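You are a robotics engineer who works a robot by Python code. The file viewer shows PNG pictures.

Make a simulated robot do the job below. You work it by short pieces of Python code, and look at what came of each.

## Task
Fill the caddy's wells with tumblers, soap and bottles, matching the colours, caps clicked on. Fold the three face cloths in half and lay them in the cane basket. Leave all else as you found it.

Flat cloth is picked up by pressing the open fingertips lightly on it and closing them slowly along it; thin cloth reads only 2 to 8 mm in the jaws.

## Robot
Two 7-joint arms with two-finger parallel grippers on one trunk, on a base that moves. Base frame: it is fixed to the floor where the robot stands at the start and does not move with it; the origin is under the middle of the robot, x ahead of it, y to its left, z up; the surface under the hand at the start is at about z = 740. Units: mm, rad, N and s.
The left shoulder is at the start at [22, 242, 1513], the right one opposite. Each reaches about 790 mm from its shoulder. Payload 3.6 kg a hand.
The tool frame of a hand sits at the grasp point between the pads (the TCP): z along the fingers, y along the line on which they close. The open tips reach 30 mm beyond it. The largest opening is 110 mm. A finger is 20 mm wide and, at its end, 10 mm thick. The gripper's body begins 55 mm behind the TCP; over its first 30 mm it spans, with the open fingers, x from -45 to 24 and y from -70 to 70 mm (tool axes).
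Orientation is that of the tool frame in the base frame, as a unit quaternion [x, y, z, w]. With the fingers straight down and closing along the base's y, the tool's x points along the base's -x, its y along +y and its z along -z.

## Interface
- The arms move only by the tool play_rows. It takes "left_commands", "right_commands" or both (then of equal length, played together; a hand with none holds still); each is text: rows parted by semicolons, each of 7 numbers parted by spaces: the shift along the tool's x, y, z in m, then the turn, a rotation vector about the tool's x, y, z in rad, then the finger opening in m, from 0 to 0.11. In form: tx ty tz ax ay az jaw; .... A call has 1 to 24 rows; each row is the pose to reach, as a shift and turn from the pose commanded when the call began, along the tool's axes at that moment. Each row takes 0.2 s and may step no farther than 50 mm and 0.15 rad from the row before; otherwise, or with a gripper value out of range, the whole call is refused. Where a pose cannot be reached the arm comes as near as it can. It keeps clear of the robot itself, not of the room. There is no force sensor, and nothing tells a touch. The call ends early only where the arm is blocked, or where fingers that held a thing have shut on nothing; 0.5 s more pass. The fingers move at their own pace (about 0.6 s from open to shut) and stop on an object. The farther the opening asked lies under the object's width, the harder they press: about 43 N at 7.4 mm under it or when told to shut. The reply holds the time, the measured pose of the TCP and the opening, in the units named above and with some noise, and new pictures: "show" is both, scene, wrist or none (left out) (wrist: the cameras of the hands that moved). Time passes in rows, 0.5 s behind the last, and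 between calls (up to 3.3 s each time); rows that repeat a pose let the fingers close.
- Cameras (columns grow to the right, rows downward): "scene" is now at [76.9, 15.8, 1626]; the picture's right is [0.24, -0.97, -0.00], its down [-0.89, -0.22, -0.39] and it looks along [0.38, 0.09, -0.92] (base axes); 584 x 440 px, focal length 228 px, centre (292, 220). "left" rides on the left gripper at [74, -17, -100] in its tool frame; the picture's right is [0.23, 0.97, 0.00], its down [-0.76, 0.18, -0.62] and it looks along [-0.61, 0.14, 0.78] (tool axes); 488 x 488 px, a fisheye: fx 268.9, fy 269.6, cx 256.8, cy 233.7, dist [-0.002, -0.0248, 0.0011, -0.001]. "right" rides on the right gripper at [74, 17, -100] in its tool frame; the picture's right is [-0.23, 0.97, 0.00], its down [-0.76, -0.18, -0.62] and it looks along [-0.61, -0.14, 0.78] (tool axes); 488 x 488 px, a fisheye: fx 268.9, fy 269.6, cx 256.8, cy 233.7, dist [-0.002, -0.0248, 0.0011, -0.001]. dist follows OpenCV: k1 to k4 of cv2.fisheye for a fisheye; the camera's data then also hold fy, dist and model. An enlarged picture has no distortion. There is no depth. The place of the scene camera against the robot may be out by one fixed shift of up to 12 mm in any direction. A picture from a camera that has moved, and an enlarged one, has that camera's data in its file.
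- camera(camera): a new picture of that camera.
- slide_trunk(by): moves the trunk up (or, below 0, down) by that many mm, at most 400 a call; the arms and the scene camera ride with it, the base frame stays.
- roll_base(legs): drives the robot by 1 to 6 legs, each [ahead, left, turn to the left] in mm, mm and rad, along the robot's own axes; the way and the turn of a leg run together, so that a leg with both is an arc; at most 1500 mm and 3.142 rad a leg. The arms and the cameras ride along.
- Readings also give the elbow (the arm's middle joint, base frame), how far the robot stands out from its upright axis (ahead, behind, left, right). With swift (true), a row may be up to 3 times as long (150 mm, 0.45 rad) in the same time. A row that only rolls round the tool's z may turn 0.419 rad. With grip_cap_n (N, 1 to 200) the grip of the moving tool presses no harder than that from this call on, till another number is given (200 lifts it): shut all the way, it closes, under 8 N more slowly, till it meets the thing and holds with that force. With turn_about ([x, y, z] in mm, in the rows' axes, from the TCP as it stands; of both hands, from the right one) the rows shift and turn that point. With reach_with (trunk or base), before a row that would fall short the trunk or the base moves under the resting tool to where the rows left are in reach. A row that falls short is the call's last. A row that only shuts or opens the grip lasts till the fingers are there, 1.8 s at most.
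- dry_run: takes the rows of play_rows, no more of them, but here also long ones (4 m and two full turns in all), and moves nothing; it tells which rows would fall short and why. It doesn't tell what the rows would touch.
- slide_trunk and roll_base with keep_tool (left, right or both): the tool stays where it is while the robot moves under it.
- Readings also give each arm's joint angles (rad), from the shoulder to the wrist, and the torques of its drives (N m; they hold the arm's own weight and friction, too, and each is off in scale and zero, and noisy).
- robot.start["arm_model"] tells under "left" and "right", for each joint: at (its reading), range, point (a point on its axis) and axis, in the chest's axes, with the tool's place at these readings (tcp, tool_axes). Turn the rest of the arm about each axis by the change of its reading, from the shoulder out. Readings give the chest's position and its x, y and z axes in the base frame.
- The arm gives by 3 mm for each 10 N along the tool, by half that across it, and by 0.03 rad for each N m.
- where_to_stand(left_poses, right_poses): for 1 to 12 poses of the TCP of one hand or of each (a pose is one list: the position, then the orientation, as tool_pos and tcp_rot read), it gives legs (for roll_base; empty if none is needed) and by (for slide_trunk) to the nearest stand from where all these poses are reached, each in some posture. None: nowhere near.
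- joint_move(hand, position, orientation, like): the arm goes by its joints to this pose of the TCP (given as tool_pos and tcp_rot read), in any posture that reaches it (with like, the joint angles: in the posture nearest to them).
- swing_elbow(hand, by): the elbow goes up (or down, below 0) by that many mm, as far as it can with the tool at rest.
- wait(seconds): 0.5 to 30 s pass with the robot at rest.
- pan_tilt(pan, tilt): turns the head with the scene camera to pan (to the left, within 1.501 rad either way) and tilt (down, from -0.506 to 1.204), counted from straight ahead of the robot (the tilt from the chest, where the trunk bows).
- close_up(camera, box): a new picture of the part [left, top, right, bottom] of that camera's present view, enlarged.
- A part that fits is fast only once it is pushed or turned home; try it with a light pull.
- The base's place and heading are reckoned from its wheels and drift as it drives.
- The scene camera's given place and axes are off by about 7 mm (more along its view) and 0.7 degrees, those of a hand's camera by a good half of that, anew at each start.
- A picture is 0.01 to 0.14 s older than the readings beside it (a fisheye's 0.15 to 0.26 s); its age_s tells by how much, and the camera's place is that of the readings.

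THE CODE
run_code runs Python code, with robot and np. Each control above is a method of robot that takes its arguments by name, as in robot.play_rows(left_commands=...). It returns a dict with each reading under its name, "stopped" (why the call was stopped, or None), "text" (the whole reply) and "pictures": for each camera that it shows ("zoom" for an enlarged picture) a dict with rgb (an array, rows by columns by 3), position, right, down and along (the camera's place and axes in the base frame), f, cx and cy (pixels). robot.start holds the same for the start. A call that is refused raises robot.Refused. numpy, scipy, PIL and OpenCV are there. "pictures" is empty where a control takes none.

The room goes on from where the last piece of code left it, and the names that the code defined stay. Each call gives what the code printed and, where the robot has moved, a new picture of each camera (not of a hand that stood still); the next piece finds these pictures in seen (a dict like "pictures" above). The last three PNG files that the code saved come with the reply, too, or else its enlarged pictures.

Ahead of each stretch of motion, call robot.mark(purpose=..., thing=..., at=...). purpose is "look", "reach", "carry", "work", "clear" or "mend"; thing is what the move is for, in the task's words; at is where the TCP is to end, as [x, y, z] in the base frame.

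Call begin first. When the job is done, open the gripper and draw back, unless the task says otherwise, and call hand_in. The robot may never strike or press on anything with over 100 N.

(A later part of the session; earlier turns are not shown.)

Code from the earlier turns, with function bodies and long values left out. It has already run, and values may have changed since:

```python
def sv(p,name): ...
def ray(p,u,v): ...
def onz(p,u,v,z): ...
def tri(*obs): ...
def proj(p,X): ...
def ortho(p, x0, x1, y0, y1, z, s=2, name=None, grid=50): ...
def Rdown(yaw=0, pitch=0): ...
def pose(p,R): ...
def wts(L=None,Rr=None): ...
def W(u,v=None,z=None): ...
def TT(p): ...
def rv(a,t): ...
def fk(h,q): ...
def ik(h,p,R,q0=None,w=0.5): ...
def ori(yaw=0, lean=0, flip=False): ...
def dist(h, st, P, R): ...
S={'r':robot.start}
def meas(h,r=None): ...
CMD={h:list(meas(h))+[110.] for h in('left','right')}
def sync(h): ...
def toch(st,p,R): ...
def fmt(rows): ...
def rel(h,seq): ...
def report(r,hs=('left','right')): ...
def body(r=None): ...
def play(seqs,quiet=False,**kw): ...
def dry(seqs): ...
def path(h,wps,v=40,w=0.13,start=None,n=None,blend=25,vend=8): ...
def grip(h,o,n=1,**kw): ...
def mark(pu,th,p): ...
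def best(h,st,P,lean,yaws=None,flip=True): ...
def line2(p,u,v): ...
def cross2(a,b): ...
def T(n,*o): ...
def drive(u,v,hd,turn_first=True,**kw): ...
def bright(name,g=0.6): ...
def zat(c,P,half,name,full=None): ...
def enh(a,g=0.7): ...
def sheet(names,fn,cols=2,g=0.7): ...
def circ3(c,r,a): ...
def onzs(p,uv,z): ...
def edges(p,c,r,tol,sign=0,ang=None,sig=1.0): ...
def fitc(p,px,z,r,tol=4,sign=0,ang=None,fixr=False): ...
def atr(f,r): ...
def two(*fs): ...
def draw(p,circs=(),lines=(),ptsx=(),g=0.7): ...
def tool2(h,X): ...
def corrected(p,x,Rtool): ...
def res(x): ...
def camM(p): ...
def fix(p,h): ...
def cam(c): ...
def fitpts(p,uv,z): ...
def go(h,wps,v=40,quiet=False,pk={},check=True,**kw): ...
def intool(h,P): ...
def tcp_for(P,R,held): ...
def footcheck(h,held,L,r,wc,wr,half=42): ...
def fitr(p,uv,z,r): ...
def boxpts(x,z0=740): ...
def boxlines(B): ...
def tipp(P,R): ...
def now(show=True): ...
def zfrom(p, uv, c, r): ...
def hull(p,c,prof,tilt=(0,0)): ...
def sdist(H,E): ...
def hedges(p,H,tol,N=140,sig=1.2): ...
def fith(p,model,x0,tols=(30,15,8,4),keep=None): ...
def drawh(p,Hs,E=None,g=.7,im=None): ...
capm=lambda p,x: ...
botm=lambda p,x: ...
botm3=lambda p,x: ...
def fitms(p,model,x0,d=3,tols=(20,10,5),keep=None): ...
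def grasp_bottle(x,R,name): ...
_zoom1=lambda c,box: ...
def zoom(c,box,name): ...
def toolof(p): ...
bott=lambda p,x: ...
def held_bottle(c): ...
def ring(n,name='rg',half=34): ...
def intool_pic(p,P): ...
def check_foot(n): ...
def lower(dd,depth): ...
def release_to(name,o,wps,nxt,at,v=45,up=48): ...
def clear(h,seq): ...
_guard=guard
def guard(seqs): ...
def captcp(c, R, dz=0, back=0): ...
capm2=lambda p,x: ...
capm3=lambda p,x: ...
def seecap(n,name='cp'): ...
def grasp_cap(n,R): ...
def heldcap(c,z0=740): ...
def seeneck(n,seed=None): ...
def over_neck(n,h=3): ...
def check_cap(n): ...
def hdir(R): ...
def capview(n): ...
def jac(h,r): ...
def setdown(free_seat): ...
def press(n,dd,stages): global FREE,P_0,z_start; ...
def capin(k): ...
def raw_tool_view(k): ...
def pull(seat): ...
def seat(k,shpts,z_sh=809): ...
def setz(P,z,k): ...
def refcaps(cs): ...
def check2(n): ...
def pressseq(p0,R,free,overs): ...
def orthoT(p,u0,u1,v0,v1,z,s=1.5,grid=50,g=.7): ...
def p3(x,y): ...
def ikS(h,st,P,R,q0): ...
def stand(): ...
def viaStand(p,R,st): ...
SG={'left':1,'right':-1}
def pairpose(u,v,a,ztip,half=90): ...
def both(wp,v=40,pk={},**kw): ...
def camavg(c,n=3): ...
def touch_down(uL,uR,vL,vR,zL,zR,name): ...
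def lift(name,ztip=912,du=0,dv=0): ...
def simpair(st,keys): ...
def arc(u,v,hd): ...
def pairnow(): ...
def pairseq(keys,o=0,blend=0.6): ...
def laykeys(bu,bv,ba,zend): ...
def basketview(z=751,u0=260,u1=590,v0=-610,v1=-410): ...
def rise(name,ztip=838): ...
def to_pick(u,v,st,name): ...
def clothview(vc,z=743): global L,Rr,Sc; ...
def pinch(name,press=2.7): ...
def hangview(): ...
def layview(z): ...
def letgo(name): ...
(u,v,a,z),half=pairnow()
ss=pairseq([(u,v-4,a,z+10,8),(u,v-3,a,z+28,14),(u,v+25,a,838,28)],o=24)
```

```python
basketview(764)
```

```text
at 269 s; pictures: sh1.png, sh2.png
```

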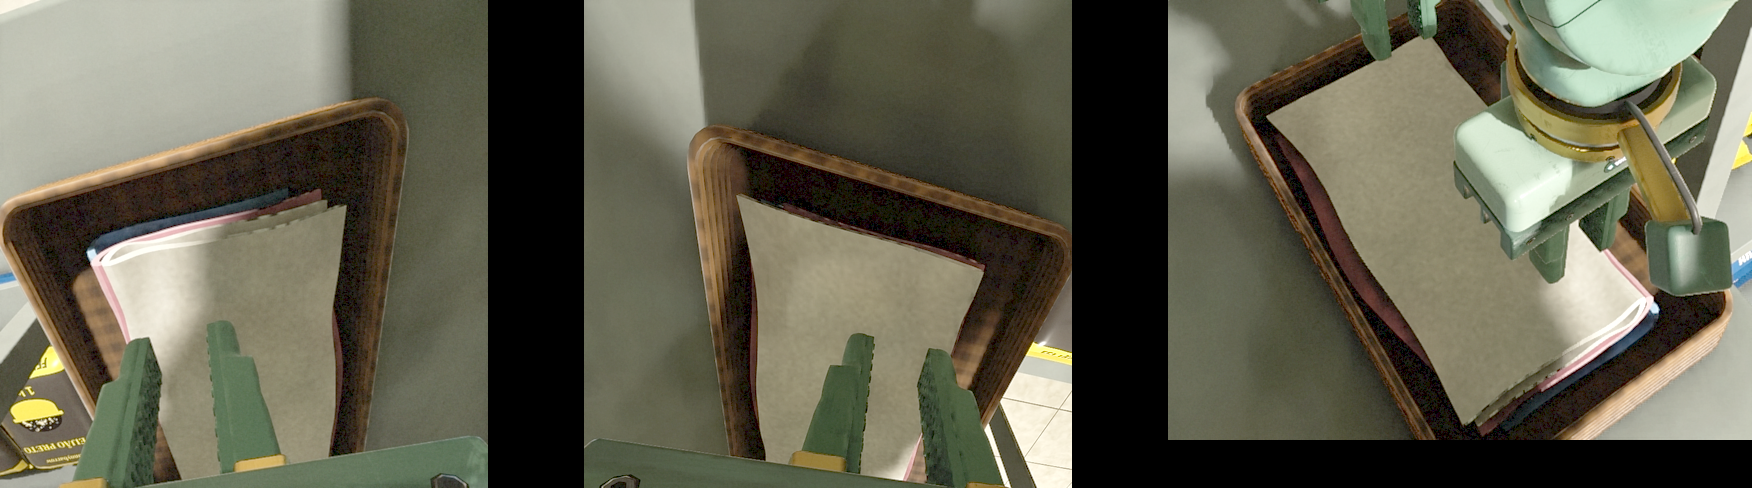

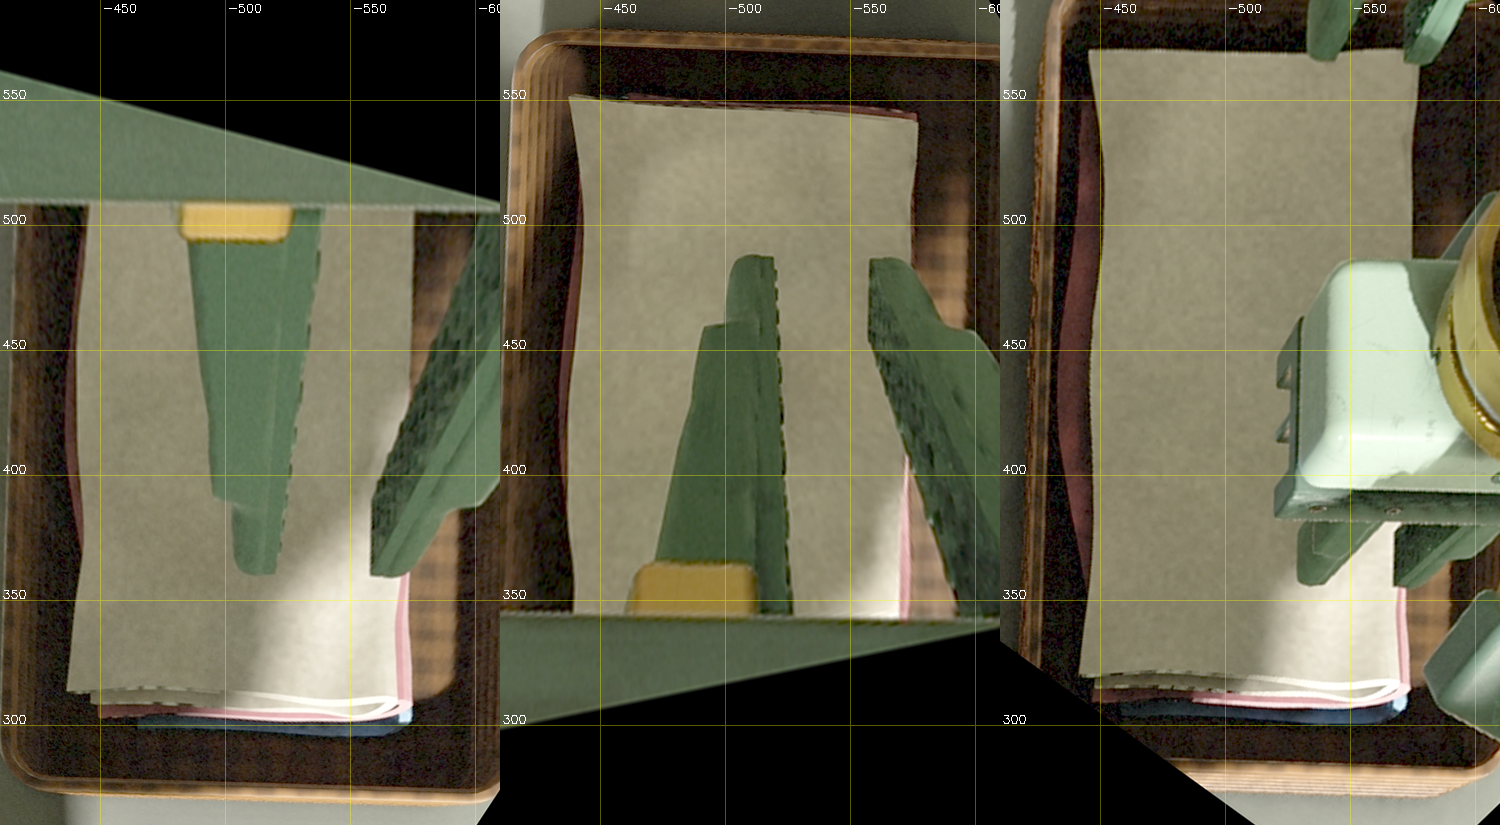

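```python
(u,v,a,z),half=pairnow()
ss=pairseq([(u-8,v+80,a+.12,885,34,50),(380,-335,-.6,930,34,80)],o=80)
print({h:clear(h,s) for h,s in ss.items()},len(ss['left']))
r=robot.dry_run(**{h+'_commands':fmt(rel(h,s[:24])) for h,s in ss.items()})
print(r['text'])
if 'every row is in reach' in r['text']:
    guard(ss);mark('clear','cane basket',W(380,-335,960));play(ss)
```

```text
{'left': array([ 54., 178.,  50.]), 'right': array([258., 385.,  54.])} 11
every row is in reach
left uvz [ 429.9 -259.5  960.1] err [-1.   1.1  0.1] rot [-0.001, -0.003, -0.003] open 78.2 q [1.56, 0.988, -1.241, 2.426, 2.375, -2.19, 0.546] elb [ 506.   14. 1096.]
right uvz [ 328.6 -409.   960.4] err [-0.5  0.5  0.4] rot [-0.005, 0.002, 0.001] open 81.2 q [2.053, 0.106, -1.726, 2.007, 2.255, -1.613, 0.836] elb [ 233. -675. 1210.]
t 271.8 stopped None
at 272 s; pictures: scene, right, left
```

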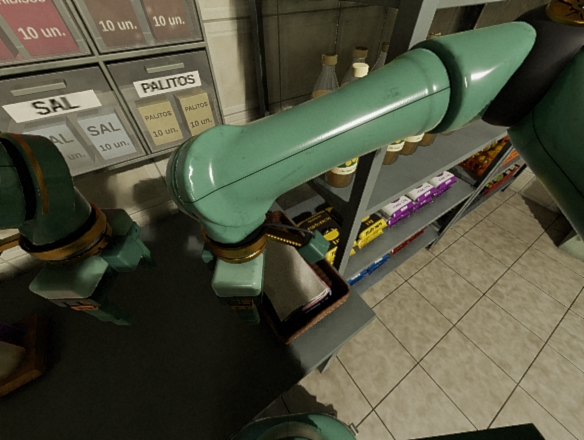

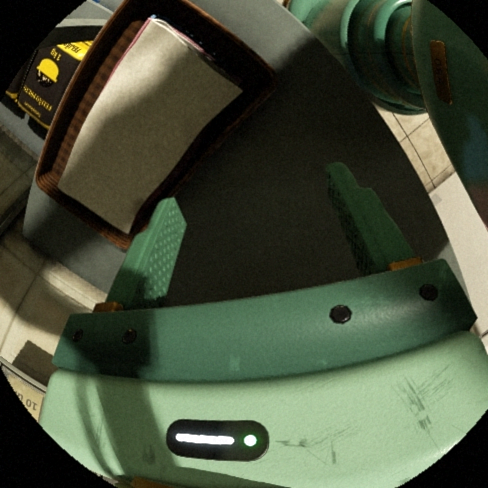

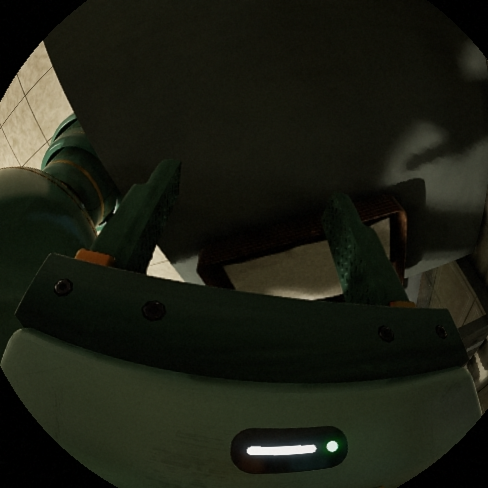

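```python
r=robot.camera(camera='scene')
c=r['pictures']['scene'];print(TT(np.array(c['position'])),c['along'])
print(S['r']['text'])
zat('right',(425,-515,764),200,'br')
sheet(['br'],'sh1',1,g=.55)
```

```text
[ 179.76 -368.86 1266.  ] [ 0.61 -0.26 -0.75]
t: 271.8
left_tool_pos: [476.0, -159.9, 960.1]
left_tcp_rot: [0.829, 0.559, 0.001, 0.001]
left_opening: 78.2
left_joint angles: [1.56, 0.988, -1.241, 2.426, 2.375, -2.19, 0.546]
left_joint torques: [11.12, 1.04, 5.43, -0.13, 0.01, -0.27, 0.0]
left_elbow: [491.1, 124.1, 1095.8]
right_tool_pos: [409.6, -327.8, 960.4]
right_tcp_rot: [-0.561, 0.828, -0.002, -0.002]
right_opening: 81.2
right_joint angles: [2.053, 0.106, -1.726, 2.007, 2.255, -1.613, 0.836]
right_joint torques: [13.96, 0.31, 7.6, -1.03, 0.33, -0.02, 0.12]
right_elbow: [374.0, -608.1, 1210.1]
left joints allow a turn about the tool's z of: [4.014, -2.967]
right joints allow a turn about the tool's z of: [2.967, -4.538]
trunk travel left (down, up): [-245.0, 518.0]
robot x, y, heading: [72.6, -253.0, -0.307]
stands out: [460.0, 310.0, 560.0, 310.0]
chest position: [141.9, -275.5, 1131.7]
chest axes: [[0.9333, -0.2971, -0.2019], [0.3033, 0.9529, -0.0001], [0.1924, -0.0611, 0.9794]]
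head pan, tilt: [-0.098, 0.852]
at 272 s; pictures: sh1.png
```

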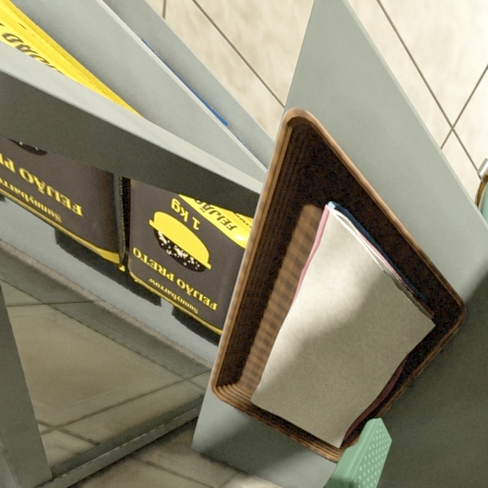

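```python
mark('look','caddy',CMD['left'][0])
r=robot.pan_tilt(pan=1.0,tilt=0.75)
print(r['stopped'])
```

```text
None
at 274 s; pictures: scene
```

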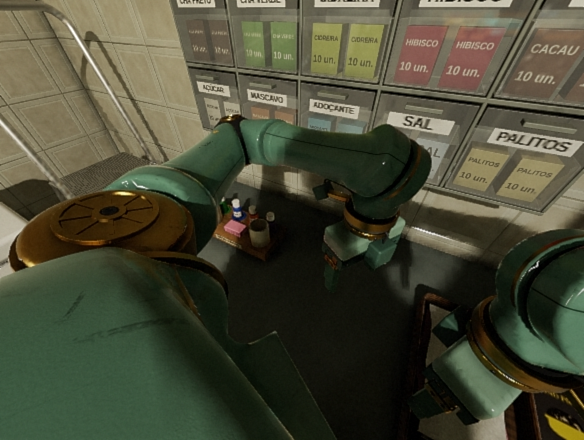

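```python
zat('scene',(552,140,790),190,'cs')
sheet(['cs'],'sh1',1,g=.5)
from PIL import Image
im=Image.open('sh1.png');im=im.resize((im.width*2,im.height*2),Image.LANCZOS);im.save('sh1.png')
```

```text
at 274 s; pictures: sh1.png
```

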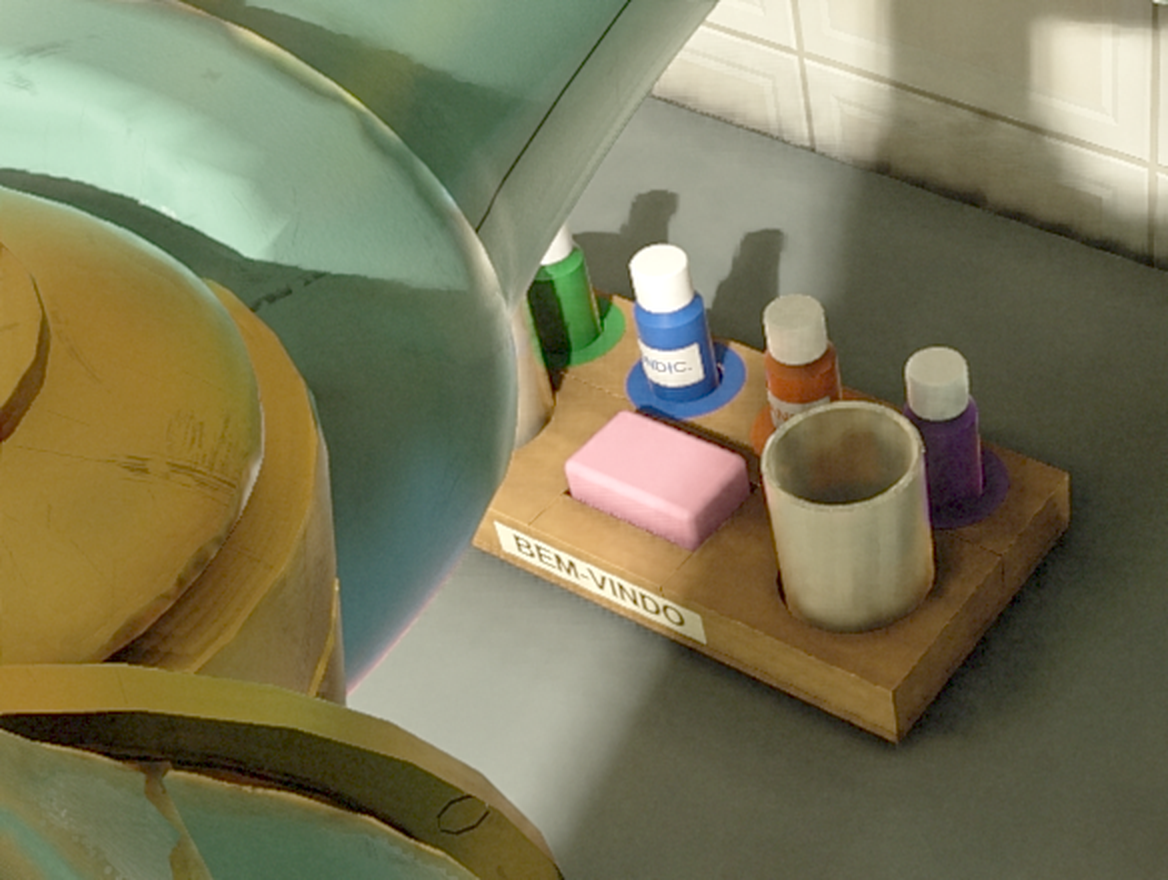

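Request:
hand_in()

```text
Handed in.
```

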